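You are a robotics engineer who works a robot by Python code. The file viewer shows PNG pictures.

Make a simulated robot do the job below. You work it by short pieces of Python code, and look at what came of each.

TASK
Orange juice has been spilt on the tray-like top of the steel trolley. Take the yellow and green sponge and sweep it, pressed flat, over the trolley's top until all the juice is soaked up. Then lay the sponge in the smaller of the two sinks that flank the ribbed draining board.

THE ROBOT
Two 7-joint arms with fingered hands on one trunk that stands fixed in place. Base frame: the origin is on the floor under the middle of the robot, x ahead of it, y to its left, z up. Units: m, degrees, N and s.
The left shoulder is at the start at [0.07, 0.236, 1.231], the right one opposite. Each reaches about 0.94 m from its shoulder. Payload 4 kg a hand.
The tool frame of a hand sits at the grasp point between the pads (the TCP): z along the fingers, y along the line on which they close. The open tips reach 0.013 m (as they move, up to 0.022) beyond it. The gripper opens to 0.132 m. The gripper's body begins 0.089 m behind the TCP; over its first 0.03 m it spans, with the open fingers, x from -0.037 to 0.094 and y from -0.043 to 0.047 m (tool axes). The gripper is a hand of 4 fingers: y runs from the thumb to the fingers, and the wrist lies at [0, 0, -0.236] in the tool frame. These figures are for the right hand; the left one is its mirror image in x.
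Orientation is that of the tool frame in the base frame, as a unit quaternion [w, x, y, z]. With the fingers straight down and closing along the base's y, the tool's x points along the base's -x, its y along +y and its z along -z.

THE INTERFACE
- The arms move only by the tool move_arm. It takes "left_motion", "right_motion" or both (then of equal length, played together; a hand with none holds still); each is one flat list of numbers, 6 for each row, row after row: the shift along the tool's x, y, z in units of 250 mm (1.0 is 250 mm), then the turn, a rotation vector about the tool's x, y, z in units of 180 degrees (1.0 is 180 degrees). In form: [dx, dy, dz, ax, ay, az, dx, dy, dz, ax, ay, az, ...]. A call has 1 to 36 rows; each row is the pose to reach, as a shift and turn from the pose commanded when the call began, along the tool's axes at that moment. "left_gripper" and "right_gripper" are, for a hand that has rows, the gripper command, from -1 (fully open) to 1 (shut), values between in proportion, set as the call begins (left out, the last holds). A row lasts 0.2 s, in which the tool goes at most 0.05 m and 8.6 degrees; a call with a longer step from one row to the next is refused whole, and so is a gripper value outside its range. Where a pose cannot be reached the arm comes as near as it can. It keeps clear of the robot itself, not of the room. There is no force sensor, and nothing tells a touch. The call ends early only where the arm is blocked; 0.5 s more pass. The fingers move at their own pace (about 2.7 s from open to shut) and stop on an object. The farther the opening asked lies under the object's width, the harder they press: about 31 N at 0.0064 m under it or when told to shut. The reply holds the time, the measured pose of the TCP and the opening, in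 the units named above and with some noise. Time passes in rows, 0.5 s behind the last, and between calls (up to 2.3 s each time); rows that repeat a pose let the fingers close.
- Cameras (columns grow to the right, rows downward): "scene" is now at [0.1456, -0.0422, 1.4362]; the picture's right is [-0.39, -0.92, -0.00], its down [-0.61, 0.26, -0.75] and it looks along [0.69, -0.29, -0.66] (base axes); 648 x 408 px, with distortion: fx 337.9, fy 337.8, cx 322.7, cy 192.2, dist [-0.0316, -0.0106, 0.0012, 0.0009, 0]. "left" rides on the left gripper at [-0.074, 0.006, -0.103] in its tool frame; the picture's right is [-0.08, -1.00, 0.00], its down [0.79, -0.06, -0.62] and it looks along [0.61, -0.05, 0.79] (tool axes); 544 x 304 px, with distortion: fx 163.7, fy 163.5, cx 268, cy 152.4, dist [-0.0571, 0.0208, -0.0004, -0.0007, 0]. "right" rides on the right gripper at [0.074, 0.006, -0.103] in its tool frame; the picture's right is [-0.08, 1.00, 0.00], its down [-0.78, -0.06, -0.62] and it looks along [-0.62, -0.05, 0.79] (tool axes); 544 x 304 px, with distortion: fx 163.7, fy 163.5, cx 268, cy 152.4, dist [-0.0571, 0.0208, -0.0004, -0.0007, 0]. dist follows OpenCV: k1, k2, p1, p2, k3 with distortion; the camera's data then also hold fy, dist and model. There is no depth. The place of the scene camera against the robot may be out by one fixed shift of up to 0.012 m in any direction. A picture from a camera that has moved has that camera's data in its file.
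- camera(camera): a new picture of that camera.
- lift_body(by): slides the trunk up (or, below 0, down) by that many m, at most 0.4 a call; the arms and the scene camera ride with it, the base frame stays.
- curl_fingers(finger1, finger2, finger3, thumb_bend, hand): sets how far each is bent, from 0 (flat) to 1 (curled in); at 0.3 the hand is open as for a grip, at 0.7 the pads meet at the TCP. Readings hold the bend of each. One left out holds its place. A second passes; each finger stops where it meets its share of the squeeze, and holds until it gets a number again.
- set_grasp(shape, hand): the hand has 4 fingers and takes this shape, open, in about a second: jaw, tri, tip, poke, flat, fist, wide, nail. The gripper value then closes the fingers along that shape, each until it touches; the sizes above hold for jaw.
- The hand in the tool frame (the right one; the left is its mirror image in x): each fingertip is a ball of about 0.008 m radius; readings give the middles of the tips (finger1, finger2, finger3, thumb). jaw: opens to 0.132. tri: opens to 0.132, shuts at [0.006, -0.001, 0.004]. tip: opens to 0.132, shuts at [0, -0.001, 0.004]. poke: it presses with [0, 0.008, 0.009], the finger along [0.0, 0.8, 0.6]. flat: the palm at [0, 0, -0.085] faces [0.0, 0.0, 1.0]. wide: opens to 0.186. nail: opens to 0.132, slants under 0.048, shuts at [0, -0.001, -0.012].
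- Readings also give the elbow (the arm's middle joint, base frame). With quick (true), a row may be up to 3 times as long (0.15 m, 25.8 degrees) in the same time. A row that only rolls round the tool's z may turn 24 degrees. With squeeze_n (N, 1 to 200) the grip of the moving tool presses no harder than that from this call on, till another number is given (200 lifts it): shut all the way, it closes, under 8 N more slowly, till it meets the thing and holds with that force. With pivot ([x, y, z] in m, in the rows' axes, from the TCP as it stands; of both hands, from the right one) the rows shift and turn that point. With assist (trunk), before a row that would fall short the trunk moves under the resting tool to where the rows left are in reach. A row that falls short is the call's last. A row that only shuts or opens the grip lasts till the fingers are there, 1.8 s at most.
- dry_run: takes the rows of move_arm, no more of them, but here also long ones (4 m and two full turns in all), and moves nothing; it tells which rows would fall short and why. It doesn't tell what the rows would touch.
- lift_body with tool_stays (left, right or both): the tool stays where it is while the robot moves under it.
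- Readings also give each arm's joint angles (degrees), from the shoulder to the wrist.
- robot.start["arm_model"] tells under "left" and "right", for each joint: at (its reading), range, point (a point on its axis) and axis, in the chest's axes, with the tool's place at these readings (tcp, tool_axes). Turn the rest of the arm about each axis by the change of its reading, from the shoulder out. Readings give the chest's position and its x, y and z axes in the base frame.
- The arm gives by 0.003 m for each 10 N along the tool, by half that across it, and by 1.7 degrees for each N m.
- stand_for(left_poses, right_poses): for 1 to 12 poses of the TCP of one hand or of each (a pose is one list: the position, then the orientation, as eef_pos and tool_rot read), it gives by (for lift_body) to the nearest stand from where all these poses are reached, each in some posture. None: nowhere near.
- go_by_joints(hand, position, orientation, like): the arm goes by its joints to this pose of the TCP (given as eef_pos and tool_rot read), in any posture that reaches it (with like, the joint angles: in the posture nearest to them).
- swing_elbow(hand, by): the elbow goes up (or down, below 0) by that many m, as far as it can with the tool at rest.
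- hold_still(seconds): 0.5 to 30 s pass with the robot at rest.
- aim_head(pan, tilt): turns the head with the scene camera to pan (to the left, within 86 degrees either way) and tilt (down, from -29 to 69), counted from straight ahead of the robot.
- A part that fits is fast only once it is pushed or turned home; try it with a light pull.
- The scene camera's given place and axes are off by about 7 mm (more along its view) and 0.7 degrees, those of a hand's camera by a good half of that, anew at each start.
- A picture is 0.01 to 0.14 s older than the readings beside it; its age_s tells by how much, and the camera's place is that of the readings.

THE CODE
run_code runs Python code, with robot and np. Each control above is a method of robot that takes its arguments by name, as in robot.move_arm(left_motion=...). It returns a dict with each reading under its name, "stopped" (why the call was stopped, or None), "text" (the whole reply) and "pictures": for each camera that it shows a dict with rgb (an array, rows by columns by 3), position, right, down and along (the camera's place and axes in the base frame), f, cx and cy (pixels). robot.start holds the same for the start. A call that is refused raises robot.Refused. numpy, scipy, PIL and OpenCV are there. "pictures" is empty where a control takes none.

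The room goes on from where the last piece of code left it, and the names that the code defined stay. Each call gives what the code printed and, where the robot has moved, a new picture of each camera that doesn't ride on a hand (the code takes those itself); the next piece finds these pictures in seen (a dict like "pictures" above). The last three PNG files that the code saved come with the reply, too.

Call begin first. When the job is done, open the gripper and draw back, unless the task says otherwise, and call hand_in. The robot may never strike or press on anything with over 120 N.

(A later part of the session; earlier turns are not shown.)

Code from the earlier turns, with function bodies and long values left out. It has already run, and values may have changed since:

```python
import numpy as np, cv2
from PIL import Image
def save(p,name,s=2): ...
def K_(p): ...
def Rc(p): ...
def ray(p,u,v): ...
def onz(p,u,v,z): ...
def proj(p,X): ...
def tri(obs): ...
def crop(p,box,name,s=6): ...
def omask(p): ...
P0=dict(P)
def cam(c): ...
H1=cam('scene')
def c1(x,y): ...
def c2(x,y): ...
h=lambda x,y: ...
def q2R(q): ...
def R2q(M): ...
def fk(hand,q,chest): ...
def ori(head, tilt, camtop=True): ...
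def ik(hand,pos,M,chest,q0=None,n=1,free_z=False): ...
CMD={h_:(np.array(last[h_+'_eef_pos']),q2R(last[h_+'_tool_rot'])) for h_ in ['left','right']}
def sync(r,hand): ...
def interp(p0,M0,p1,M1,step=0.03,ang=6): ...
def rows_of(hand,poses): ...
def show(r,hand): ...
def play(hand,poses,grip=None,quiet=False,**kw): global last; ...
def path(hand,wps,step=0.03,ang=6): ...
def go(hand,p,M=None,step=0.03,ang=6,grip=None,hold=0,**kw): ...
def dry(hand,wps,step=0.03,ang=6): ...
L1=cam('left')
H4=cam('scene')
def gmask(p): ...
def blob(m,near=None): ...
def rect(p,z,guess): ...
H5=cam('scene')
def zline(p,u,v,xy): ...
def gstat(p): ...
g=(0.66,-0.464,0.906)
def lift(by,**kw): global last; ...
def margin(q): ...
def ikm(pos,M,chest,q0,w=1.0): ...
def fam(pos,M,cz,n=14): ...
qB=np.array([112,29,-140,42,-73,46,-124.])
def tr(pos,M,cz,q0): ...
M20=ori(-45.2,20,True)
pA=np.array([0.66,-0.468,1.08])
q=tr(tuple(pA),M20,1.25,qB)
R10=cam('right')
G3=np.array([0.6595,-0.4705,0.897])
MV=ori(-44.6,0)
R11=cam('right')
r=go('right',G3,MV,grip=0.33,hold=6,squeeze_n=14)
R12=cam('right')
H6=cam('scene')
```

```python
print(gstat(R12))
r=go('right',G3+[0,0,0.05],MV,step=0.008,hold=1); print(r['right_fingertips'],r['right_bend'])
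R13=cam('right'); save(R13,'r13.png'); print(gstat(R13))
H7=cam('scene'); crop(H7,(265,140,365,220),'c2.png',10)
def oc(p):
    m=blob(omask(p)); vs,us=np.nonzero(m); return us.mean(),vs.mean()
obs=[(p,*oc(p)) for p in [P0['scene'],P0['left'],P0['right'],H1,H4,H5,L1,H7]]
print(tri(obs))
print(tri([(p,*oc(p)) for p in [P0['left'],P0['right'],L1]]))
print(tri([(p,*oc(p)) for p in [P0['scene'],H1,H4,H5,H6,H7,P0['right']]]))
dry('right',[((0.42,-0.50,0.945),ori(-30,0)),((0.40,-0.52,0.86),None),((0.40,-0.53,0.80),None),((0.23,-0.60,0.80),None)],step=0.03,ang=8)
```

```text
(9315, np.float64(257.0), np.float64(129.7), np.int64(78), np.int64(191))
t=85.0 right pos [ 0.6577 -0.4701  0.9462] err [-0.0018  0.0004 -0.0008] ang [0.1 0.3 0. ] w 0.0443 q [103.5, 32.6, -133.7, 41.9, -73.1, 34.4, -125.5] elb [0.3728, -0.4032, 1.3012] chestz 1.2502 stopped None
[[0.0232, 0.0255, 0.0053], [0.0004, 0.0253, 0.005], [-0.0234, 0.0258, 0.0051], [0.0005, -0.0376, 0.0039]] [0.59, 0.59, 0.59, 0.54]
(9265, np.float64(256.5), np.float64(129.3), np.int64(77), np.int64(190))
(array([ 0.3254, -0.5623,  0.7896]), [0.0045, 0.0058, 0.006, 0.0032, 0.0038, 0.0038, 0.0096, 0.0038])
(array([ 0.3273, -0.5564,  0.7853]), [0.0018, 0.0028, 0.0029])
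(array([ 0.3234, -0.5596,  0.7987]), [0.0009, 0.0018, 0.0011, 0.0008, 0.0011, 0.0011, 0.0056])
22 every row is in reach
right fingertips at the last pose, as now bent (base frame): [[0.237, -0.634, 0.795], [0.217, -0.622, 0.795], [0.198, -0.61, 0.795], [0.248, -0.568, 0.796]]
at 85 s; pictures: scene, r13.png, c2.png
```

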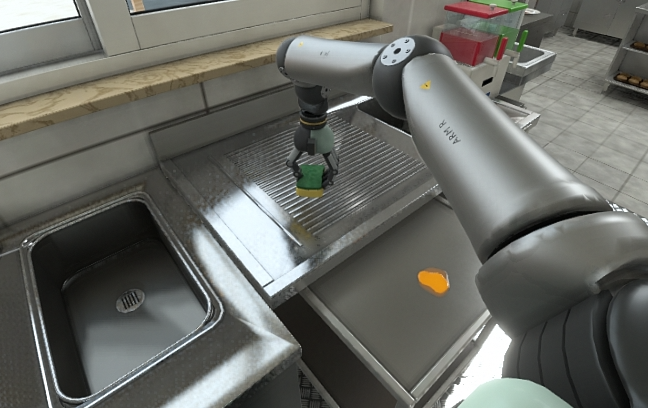

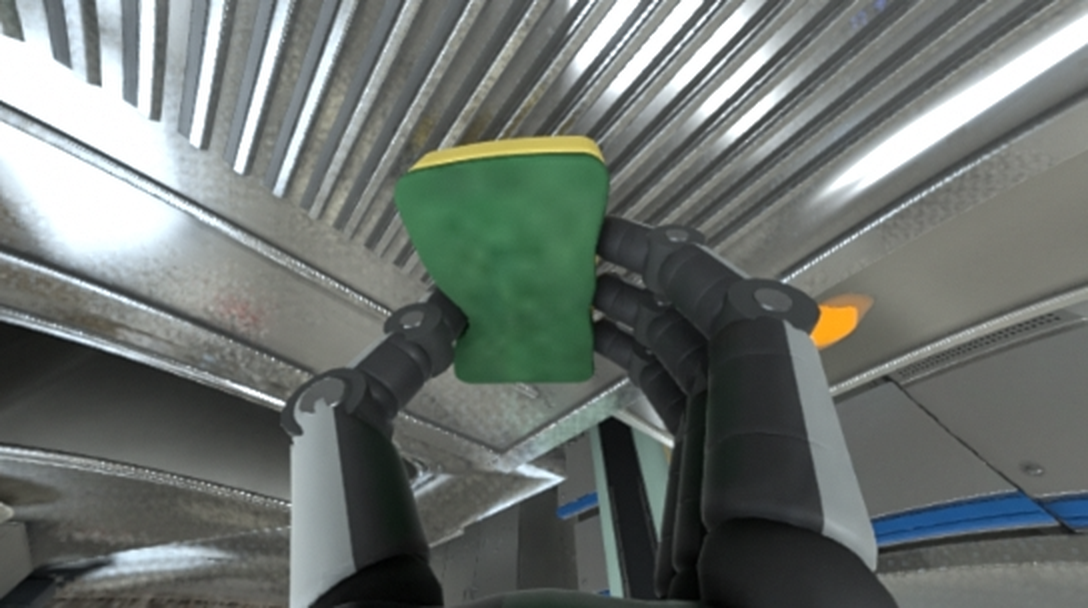

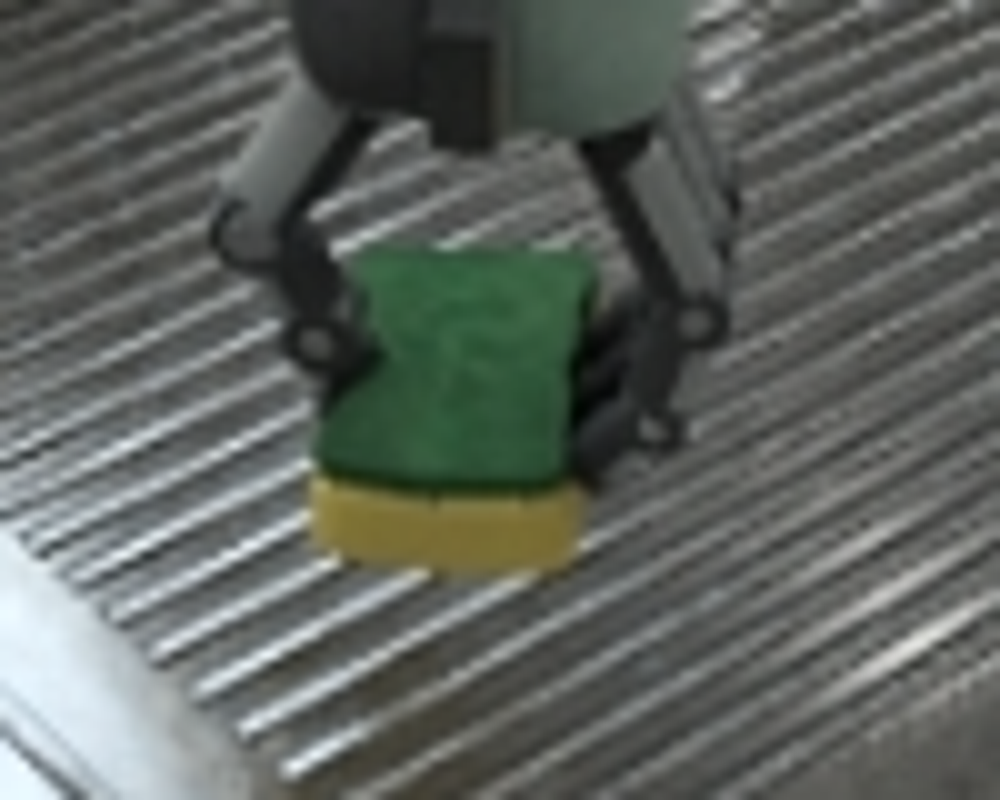

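```python
from PIL import ImageDraw
def ortho(p,z,x0=0.15,x1=0.52,y0=-0.86,y1=-0.28,res=0.0008,grid=True):
    xs=np.arange(x1,x0,-res); ys=np.arange(y1,y0,-res)
    XX,YY=np.meshgrid(xs,ys,indexing='ij'); X=np.c_[XX.ravel(),YY.ravel(),np.full(XX.size,z)]
    Xc=(X-p['position'])@Rc(p); xn=Xc[:,0]/Xc[:,2]; yn=Xc[:,1]/Xc[:,2]; r2=xn*xn+yn*yn
    k1,k2,p1,p2,k3=p['dist']; f=1+k1*r2+k2*r2*r2
    u=p['f']*(xn*f+2*p1*xn*yn+p2*(r2+2*xn*xn))+p['cx']; v=p['fy']*(yn*f+p1*(r2+2*yn*yn)+2*p2*xn*yn)+p['cy']
    bad=(Xc[:,2]<0.01)|(r2>(3.0 if p['f']>300 else 6)); u[bad]=-9
    im=cv2.remap(p['rgb'],u.reshape(XX.shape).astype(np.float32),v.reshape(XX.shape).astype(np.float32),cv2.INTER_CUBIC)
    im=Image.fromarray(im)
    if grid:
        d=ImageDraw.Draw(im)
        for x in np.arange(np.ceil(x0/0.05)*0.05,x1,0.05):
            d.text((2,(x1-x)/res-5),f'{x:.2f}',fill=(0,255,255))
            for y in np.arange(np.ceil(y0/0.05)*0.05,y1,0.05):
                a,b=(y1-y)/res,(x1-x)/res; d.ellipse((a-1,b-1,a+1,b+1),fill=(0,255,255))
        for y in np.arange(np.ceil(y0/0.05)*0.05,y1,0.05): d.text(((y1-y)/res-14,2),f'{y:.2f}',fill=(0,255,255))
    return im
def side(ims,name):
    W=sum(i.width for i in ims); o=Image.new('RGB',(W,max(i.height for i in ims))); x=0
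    for i in ims: o.paste(i,(x,0)); x+=i.width
    o.save(name)
side([ortho(P0['right'],0.788),ortho(H4,0.795)],'o1.png')
MW=ori(-90,0)
w=[((0.42,-0.49,0.945),ori(-60,0)),((0.38,-0.47,0.88),ori(-80,0)),((0.36,-0.45,0.86),MW)]
dry('right',w+[((0.36,-0.45,0.80),None),((0.42,-0.56,0.80),None),((0.24,-0.56,0.80),None),((0.33,-0.66,0.80),None)],step=0.035,ang=8)
```

```text
28 every row is in reach
right fingertips at the last pose, as now bent (base frame): [[0.304, -0.683, 0.795], [0.305, -0.66, 0.795], [0.305, -0.637, 0.795], [0.367, -0.66, 0.796]]
at 85 s; pictures: scene, o1.png
```

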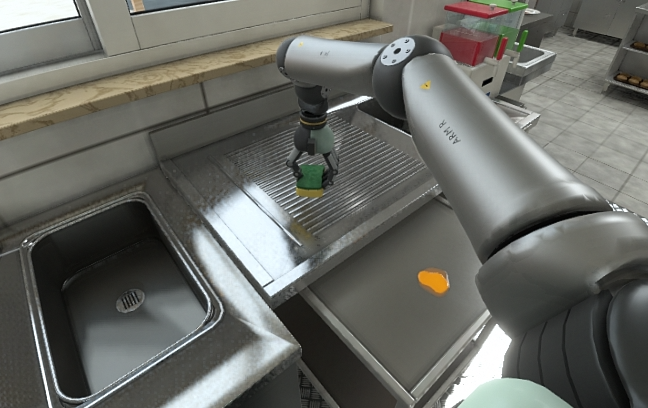

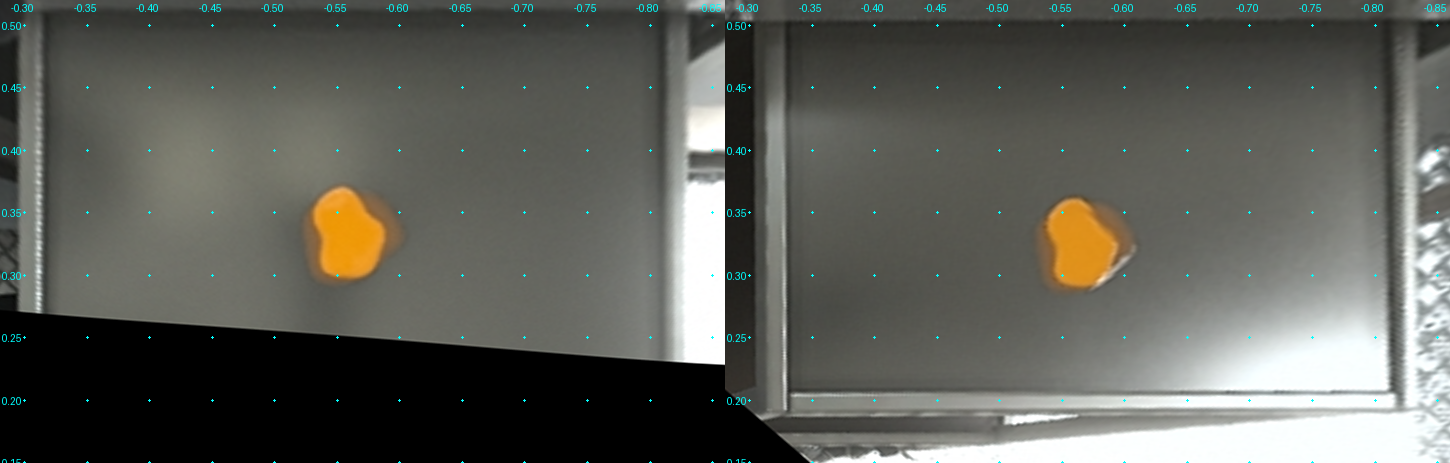

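```python
r=play('right',path('right',w,step=0.02,ang=4)); r=robot.hold_still(seconds=0.5); show(r,'right')
R14=cam('right'); save(R14,'r14.png'); print(gstat(R14))
robot.aim_head(pan=-55,tilt=58); H8=cam('scene'); save(H8,'h8.png')
```

```text
t=90.4 right pos [ 0.3593 -0.4507  0.8602] err [-0.0007 -0.0007  0.0002] ang [-0.   0.2  0.2] w 0.044 q [121.8, 86.1, -137.2, 119.9, -75.5, -5.8, -58.0] elb [0.1201, -0.5822, 1.2503] chestz 1.2437 stopped None
t=90.9 right pos [ 0.3593 -0.4507  0.8602] err [-0.0007 -0.0007  0.0002] ang [-0.   0.2  0.3] w 0.044 q [121.8, 86.1, -137.2, 119.9, -75.5, -5.8, -58.0] elb [0.1201, -0.5822, 1.2503] chestz 1.2437 stopped None
(9225, np.float64(256.5), np.float64(129.0), np.int64(77), np.int64(190))
at 92 s; pictures: scene, r14.png, h8.png
```

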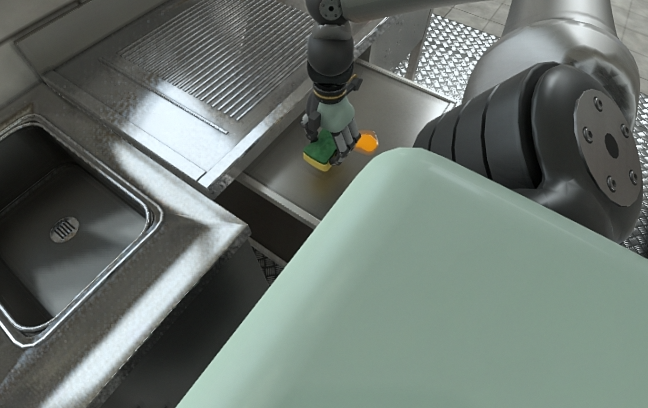

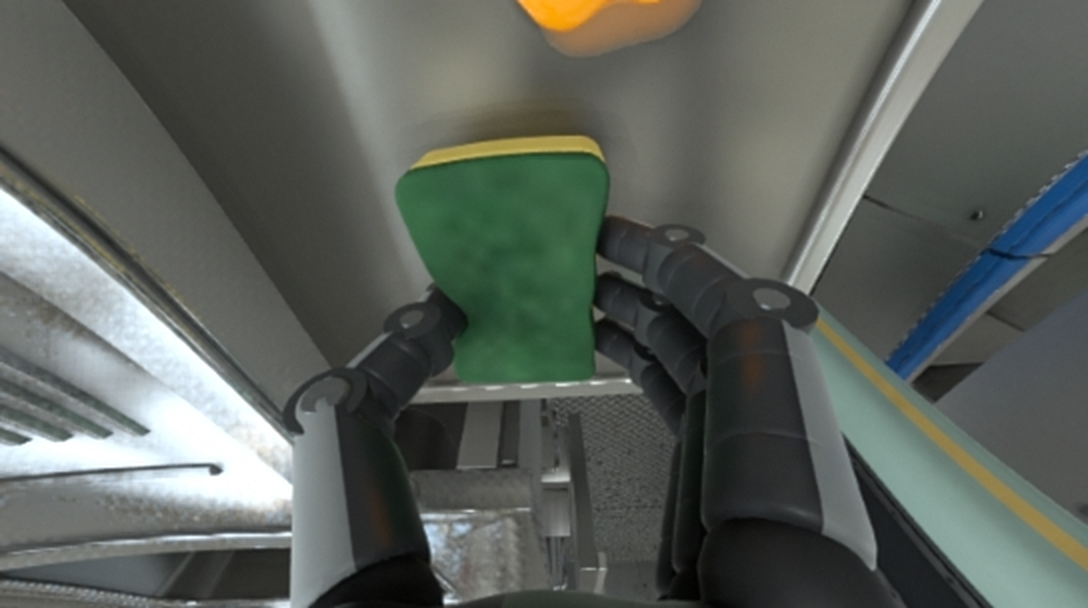

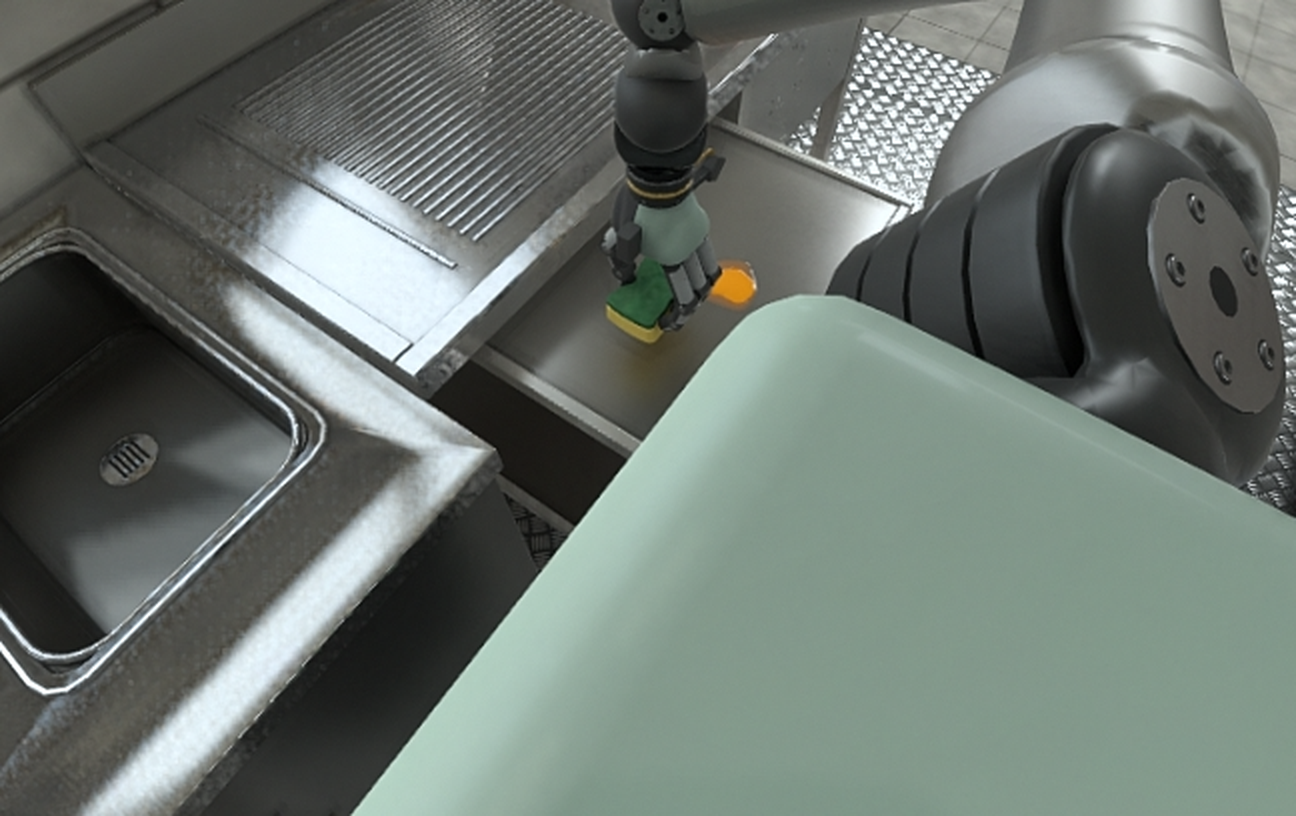

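```python
robot.aim_head(pan=-45,tilt=42)
def gs2(p):
    m=blob(gmask(p)); vs,us=np.nonzero(m)
    hs=cv2.cvtColor(p['rgb'],cv2.COLOR_RGB2HSV); ym=((hs[...,0]>18)&(hs[...,0]<35)&(hs[...,1]>110))[55:100,200:310]
    return len(us),round(float(us.mean()),2),round(float(vs.mean()),2),int(ym.sum())
base=gs2(R14); print(base)
for z in [0.83,0.824,0.821,0.818,0.815,0.812,0.809,0.806]:
    r=go('right',(0.36,-0.45,z),MW,step=0.008,hold=1,quiet=True); Rr=cam('right'); s=gs2(Rr)
    print(z,r['right_eef_pos'],s,r['right_grip_width'],r['right_fingertips'][1],r['right_fingertips'][3])
    if s[0]>base[0]+180: break
save(Rr,'r15.png')
H9=cam('scene'); crop(H9,(325,225,425,305),'c2.png',10)
```

```text
(9225, 256.54, 129.03, 677)
0.83 [0.3601, -0.4494, 0.8298] (9244, 256.59, 129.04, 561) 0.044 [0.0006, 0.0262, 0.0061] [0.0005, -0.0376, 0.0039]
0.824 [0.3605, -0.4502, 0.8242] (9265, 256.51, 129.09, 581) 0.044 [0.0006, 0.0262, 0.0061] [0.0005, -0.0376, 0.0039]
0.821 [0.3608, -0.4514, 0.8207] (9320, 256.73, 129.5, 641) 0.044 [0.0006, 0.0262, 0.0061] [0.0005, -0.0376, 0.0039]
0.818 [0.361, -0.4491, 0.819] (9530, 256.85, 130.35, 713) 0.0441 [0.0006, 0.0262, 0.0061] [0.0005, -0.0376, 0.0039]
at 96 s; pictures: scene, r15.png, c2.png
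```

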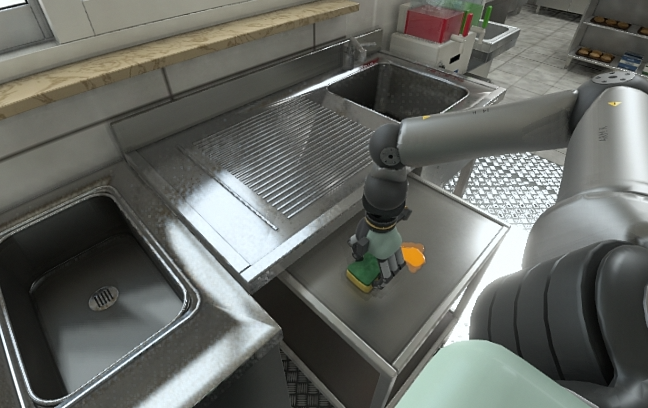

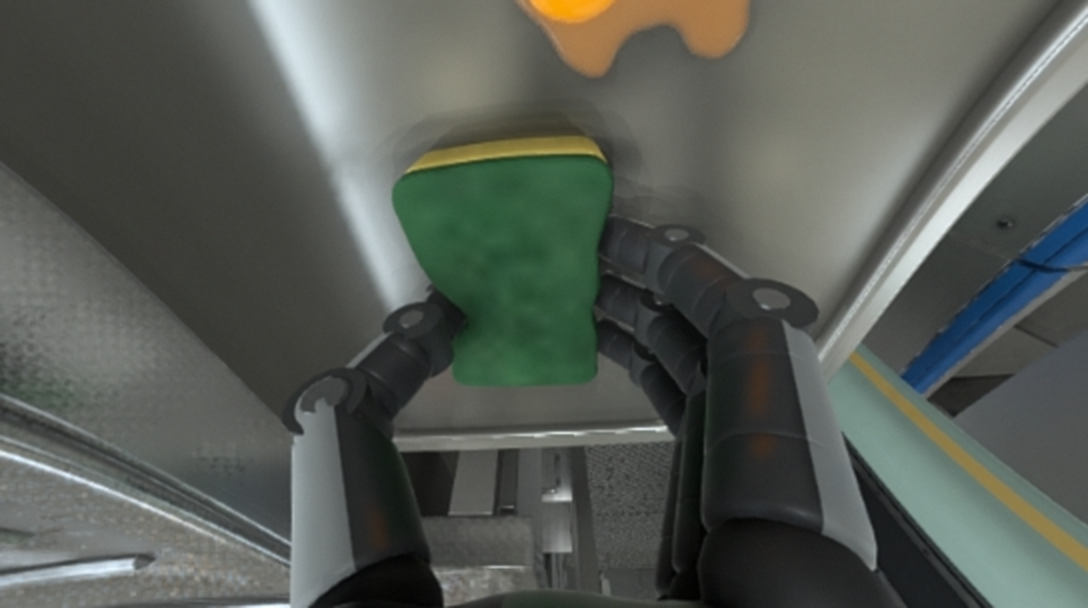

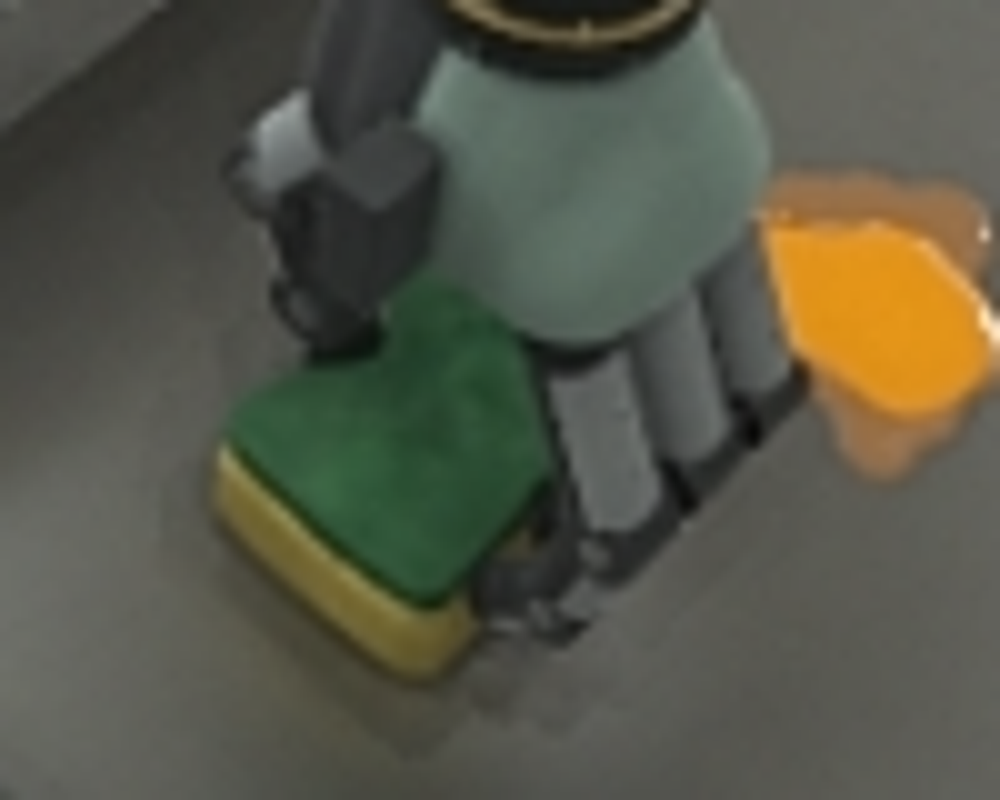

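```python
kw=dict(x0=0.18,x1=0.5,y0=-0.72,y1=-0.38,res=0.0005)
side([ortho(Rr,0.80,**kw),ortho(H9,0.80,**kw)],'o1.png')
r=robot.hold_still(seconds=1.0); show(r,'right')
Rr=cam('right');H9=cam('scene')
side([ortho(Rr,0.80,**kw),ortho(H9,0.80,**kw)],'o2.png')
```

```text
t=97.3 right pos [ 0.3609 -0.4491  0.8189] err [0.0009 0.0009 0.0009] ang [-0.   0.2  0.2] w 0.0439 q [116.0, 83.9, -138.6, 117.5, -68.4, -7.8, -59.3] elb [0.1355, -0.5792, 1.2419] chestz 1.236 stopped None
at 97 s; pictures: scene, o1.png, o2.png
```

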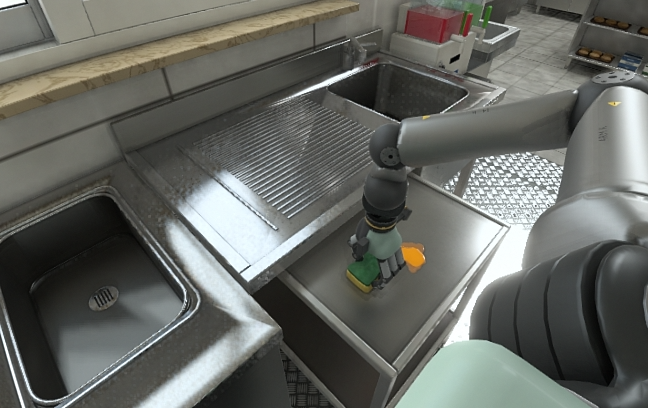

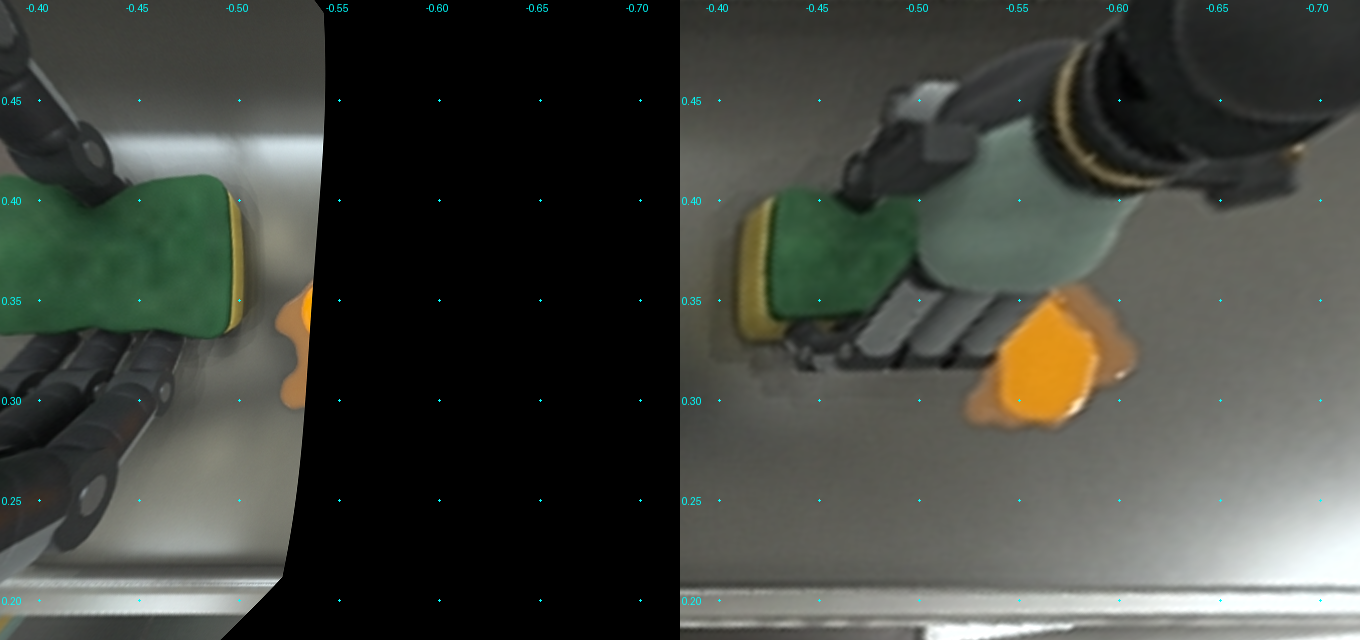

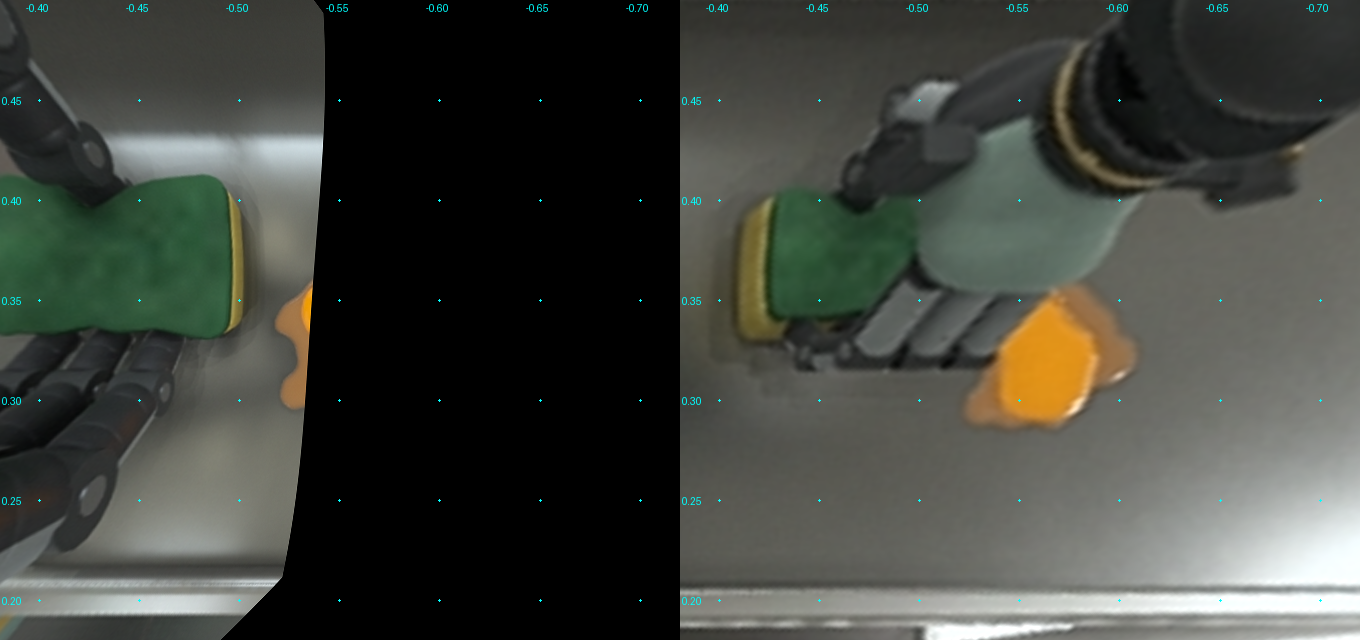

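```python
ZW=0.8175
r=play('right',path('right',[((0.345,-0.47,ZW),MW),((0.345,-0.56,ZW),MW)],step=0.005))
Ra=cam('right'); print(gs2(Ra)); save(Ra,'ra.png')
r=play('right',path('right',[((0.345,-0.635,ZW),MW)],step=0.005))
Rb=cam('right'); print(gs2(Rb)); save(Rb,'rb.png')
H9=cam('scene'); crop(H9,(350,195,470,305),'c2.png',8)
```

```text
t=102.4 right pos [ 0.3447 -0.5599  0.8166] err [-0.0003  0.0001 -0.0009] ang [0.1 0.1 0.2] w 0.044 q [114.0, 94.2, -131.9, 102.8, -72.8, -5.4, -81.9] elb [0.0718, -0.5853, 1.2186] chestz 1.2377 stopped None
(9522, 256.28, 131.92, 700)
t=105.9 right pos [ 0.3462 -0.6349  0.8194] err [0.0012 0.0001 0.0019] ang [-0.   0.2  0.2] w 0.044 q [110.6, 93.0, -129.5, 88.0, -71.1, -0.3, -95.0] elb [0.0805, -0.5854, 1.2252] chestz 1.2415 stopped None
(9490, 256.5, 131.43, 706)
at 106 s; pictures: scene, ra.png, rb.png, c2.png
```

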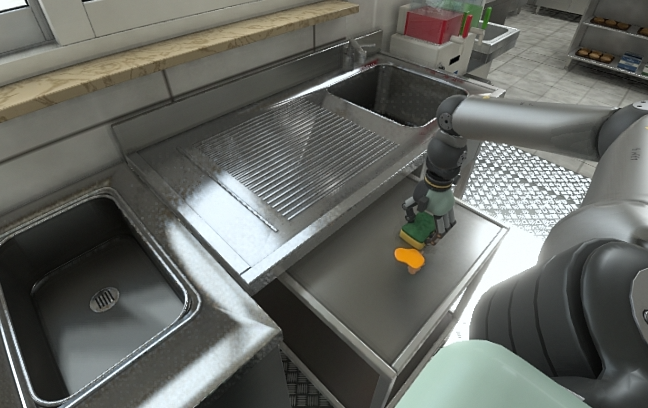

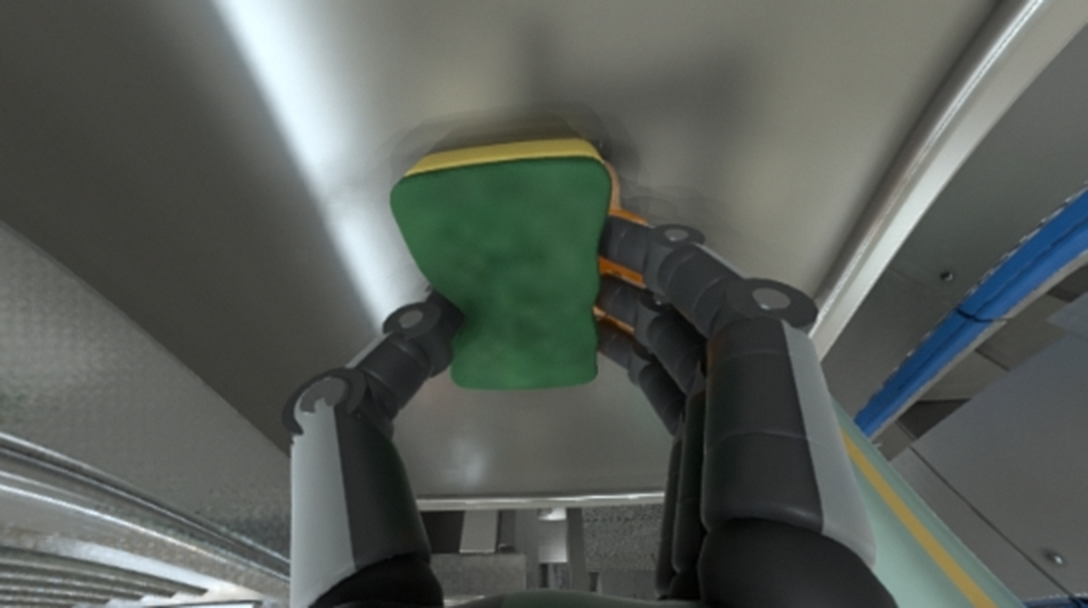

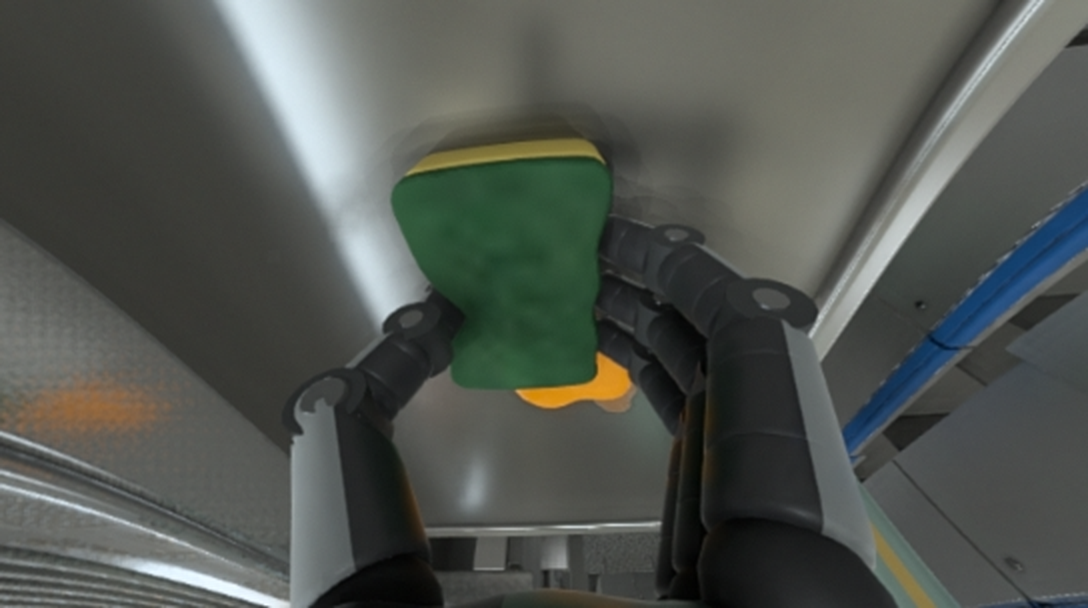

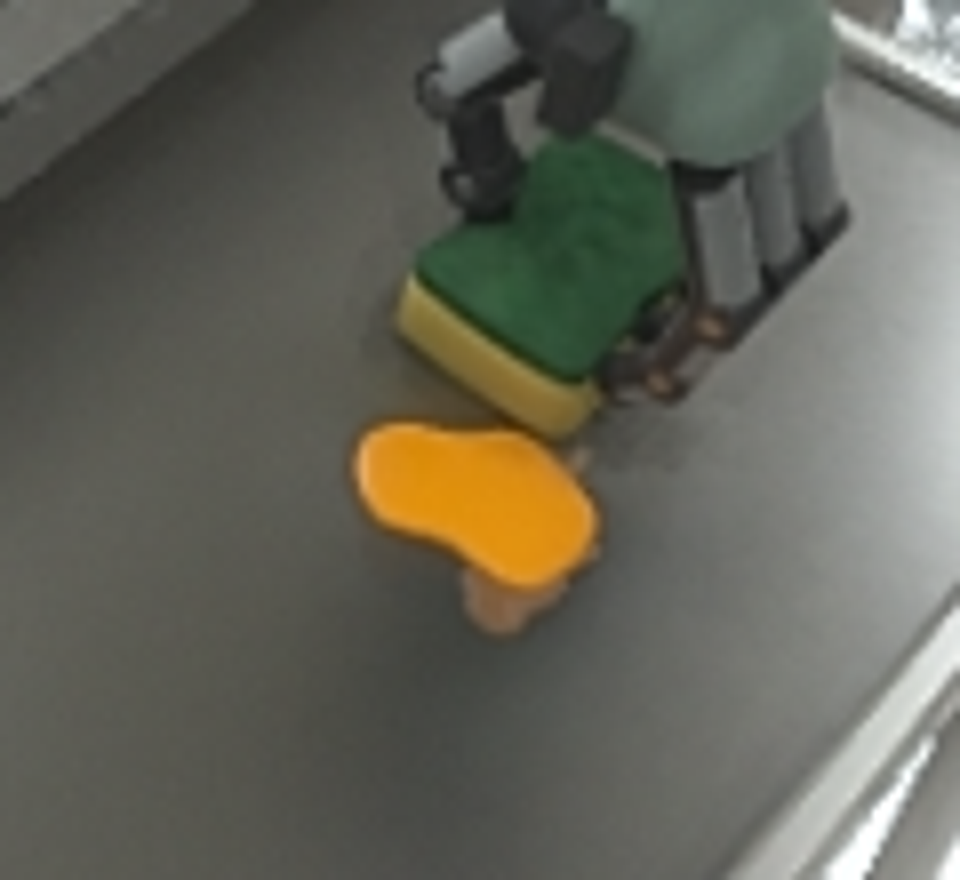

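```python
side([ortho(H7,0.80,**kw),ortho(H9,0.80,**kw)],'o1.png')
def core(p,z=0.80):
    im=np.array(ortho(p,z,grid=False,**kw)); hs=cv2.cvtColor(im,cv2.COLOR_RGB2HSV)
    m=(hs[...,0]>8)&(hs[...,0]<22)&(hs[...,1]>190)&(hs[...,2]>170)
    return round(m.sum()*0.25/100,1), (im[m].mean(0).round(0) if m.any() else None)
for p in [H1,H4,H7,H9]: print(core(p))
```

```text
(np.float64(23.1), array([228., 150.,  32.]))
(np.float64(23.3), array([221., 144.,  31.]))
(np.float64(23.8), array([223., 146.,  28.]))
(np.float64(24.4), array([218., 142.,  23.]))
at 106 s; pictures: o1.png
```

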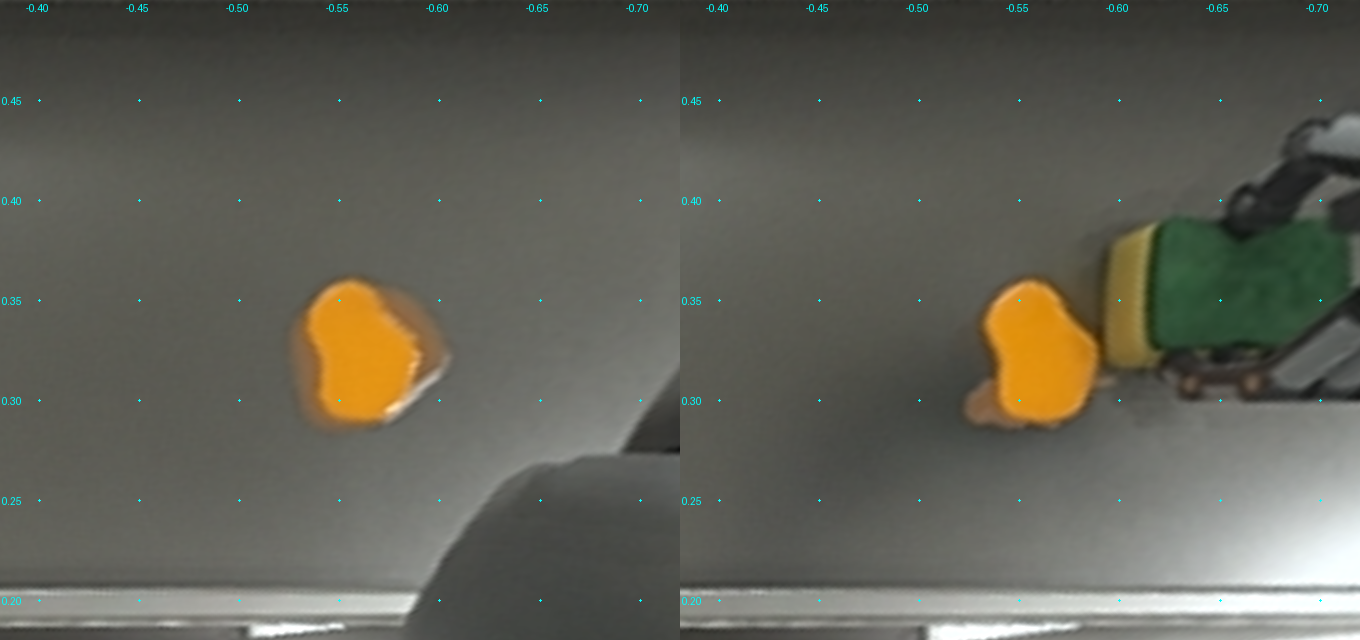

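```python
r=play('right',path('right',[((0.345,-0.655,ZW),MW),((0.30,-0.655,ZW),MW),((0.30,-0.47,ZW),MW)],step=0.005))
Ra=cam('right'); print(gs2(Ra))
Ha=cam('scene')
r=play('right',path('right',[((0.32,-0.47,ZW),MW),((0.32,-0.66,ZW),MW)],step=0.005))
Rb=cam('right'); print(gs2(Rb)); save(Rb,'rb.png')
Hb=cam('scene'); side([ortho(Ha,0.80,**kw),ortho(Hb,0.80,**kw)],'o1.png'); print(core(Ha),core(Hb))
```

```text
t=113.5 right pos [ 0.3001 -0.5397  0.8181] err [0.0001 0.0003 0.0006] ang [-0.   0.2  0.2] w 0.0441 q [96.2, 100.6, -115.9, 112.2, -72.0, -8.4, -79.7] elb [0.036, -0.5801, 1.2255] chestz 1.2412 stopped None
t=116.6 right pos [ 0.3009 -0.4707  0.8172] err [ 0.0009 -0.0007 -0.0003] ang [-0.   0.2  0.2] w 0.0441 q [93.6, 96.6, -115.9, 122.7, -71.2, -12.1, -66.0] elb [0.0605, -0.5837, 1.228] chestz 1.2413 stopped None
(9668, 256.27, 130.11, 936)
t=124.1 right pos [ 0.3212 -0.6301  0.8192] err [ 0.0012 -0.0001  0.0017] ang [0.1 0.2 0.3] w 0.0442 q [89.9, 97.1, -109.2, 93.3, -70.8, -0.9, -94.3] elb [0.0571, -0.5847, 1.2263] chestz 1.2369 stopped None
t=125.7 right pos [ 0.3201 -0.6598  0.8183] err [0.0001 0.0002 0.0008] ang [0.1 0.2 0.3] w 0.0442 q [88.8, 95.8, -108.5, 86.6, -70.4, 1.4, -99.3] elb [0.0636, -0.5846, 1.229] chestz 1.2369 stopped None
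(9512, 256.41, 131.6, 707)
(np.float64(0.0), None) (np.float64(22.8), array([226., 148.,  28.]))
at 126 s; pictures: scene, rb.png, o1.png
```

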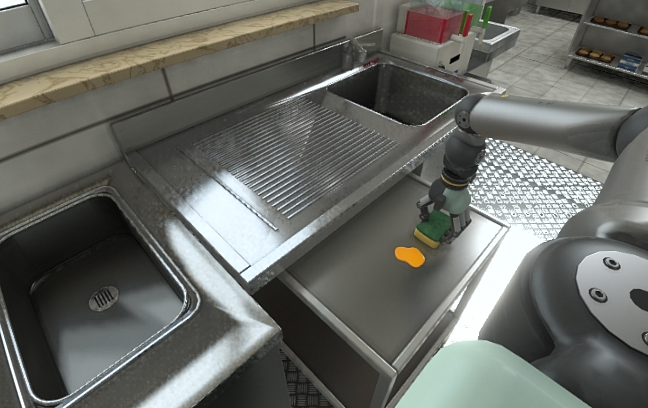

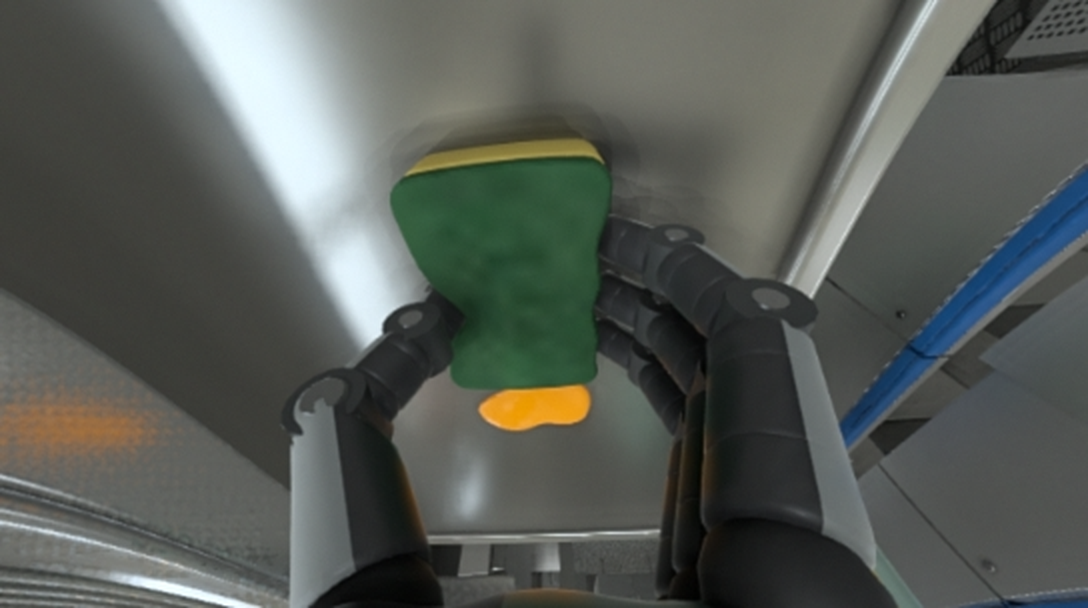

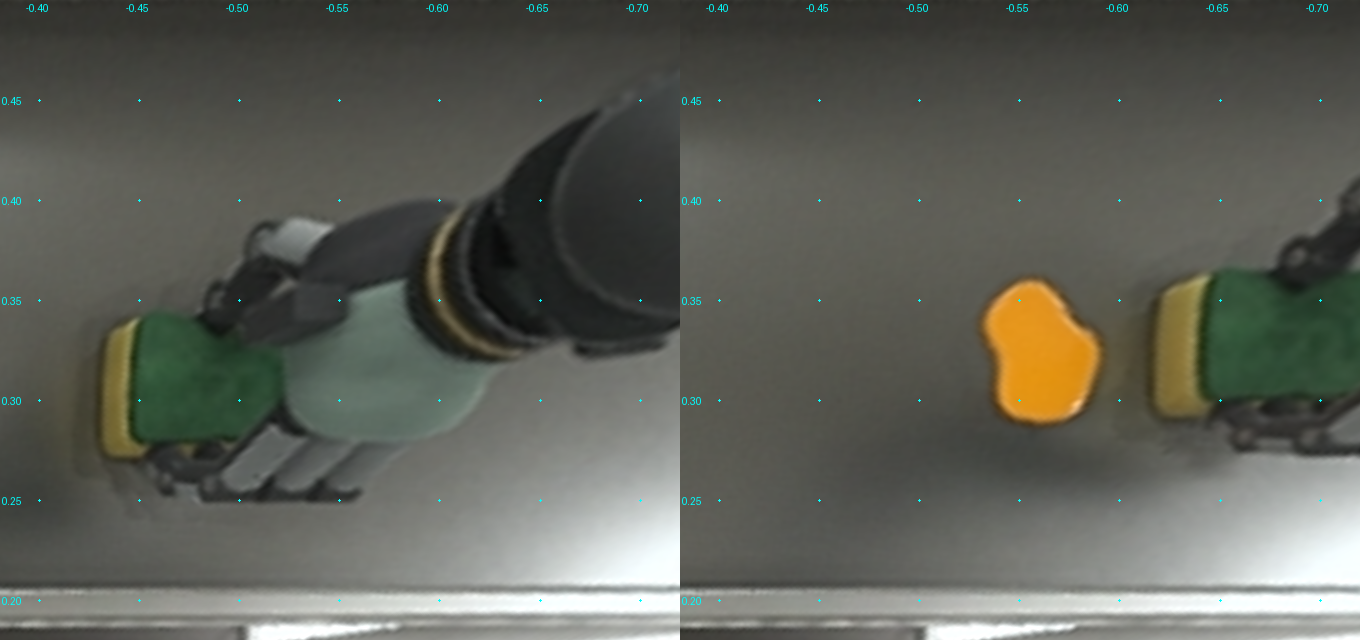

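```python
for z in [0.816,0.8145]:
    r=go('right',(0.32,-0.66,z),MW,step=0.002,hold=1); Rr=cam('right'); print(z,gs2(Rr),r['right_fingertips'])
ZW=0.8145
r=play('right',path('right',[((0.32,-0.56,ZW),MW)],step=0.008)); Ra=cam('right'); print(gs2(Ra),r['right_fingertips']); save(Ra,'ra.png')
r=play('right',path('right',[((0.32,-0.50,ZW),MW),((0.32,-0.66,ZW),MW)],step=0.008))
Rb=cam('right'); print(gs2(Rb)); save(Rb,'rb.png')
Hb=cam('scene'); ortho(Hb,0.80,**kw).save('o1.png'); print(core(Hb))
```

```text
t=126.1 right pos [ 0.3203 -0.6585  0.8162] err [0.0003 0.0015 0.0002] ang [-0.   0.2  0.2] w 0.0442 q [88.8, 95.8, -108.6, 86.6, -70.3, 1.4, -99.2] elb [0.0636, -0.5846, 1.229] chestz 1.2369 stopped None
0.816 (9597, 256.46, 131.75, 733) [[0.0234, 0.0261, 0.0057], [0.0006, 0.0262, 0.0061], [-0.0228, 0.0259, 0.0061], [-0.0001, -0.0387, 0.0045]]
t=126.6 right pos [ 0.3201 -0.661   0.8148] err [ 0.0001 -0.001   0.0003] ang [-0.   0.2  0.3] w 0.0442 q [88.6, 95.7, -108.7, 86.5, -69.9, 1.4, -99.2] elb [0.0668, -0.5839, 1.2288] chestz 1.2369 stopped None
0.8145 (9673, 256.44, 132.71, 793) [[0.0234, 0.0261, 0.0057], [0.0006, 0.0262, 0.0061], [-0.0228, 0.0259, 0.0061], [-0.0001, -0.0387, 0.0045]]
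t=129.6 right pos [ 0.32   -0.5624  0.8166] err [ 0.     -0.0024  0.0021] ang [-0.1  0.1  0.2] w 0.0442 q [86.3, 97.2, -106.8, 106.4, -70.2, -5.3, -81.9] elb [0.0588, -0.5836, 1.2274] chestz 1.2369 stopped None
(9840, 256.31, 130.99, 936) [[0.0234, 0.0261, 0.0057], [0.0006, 0.0262, 0.0061], [-0.0228, 0.0259, 0.0061], [-0.0001, -0.0362, 0.0041]]
t=135.5 right pos [ 0.3201 -0.6588  0.8159] err [0.0001 0.0012 0.0014] ang [0.2 0.1 0.2] w 0.0442 q [80.9, 95.8, -101.2, 87.2, -69.8, 2.1, -98.6] elb [0.0646, -0.5825, 1.2303] chestz 1.2334 stopped None
(9606, 256.53, 133.38, 743)
(np.float64(22.8), array([226., 148.,  28.]))
at 136 s; pictures: scene, ra.png, rb.png, o1.png
```

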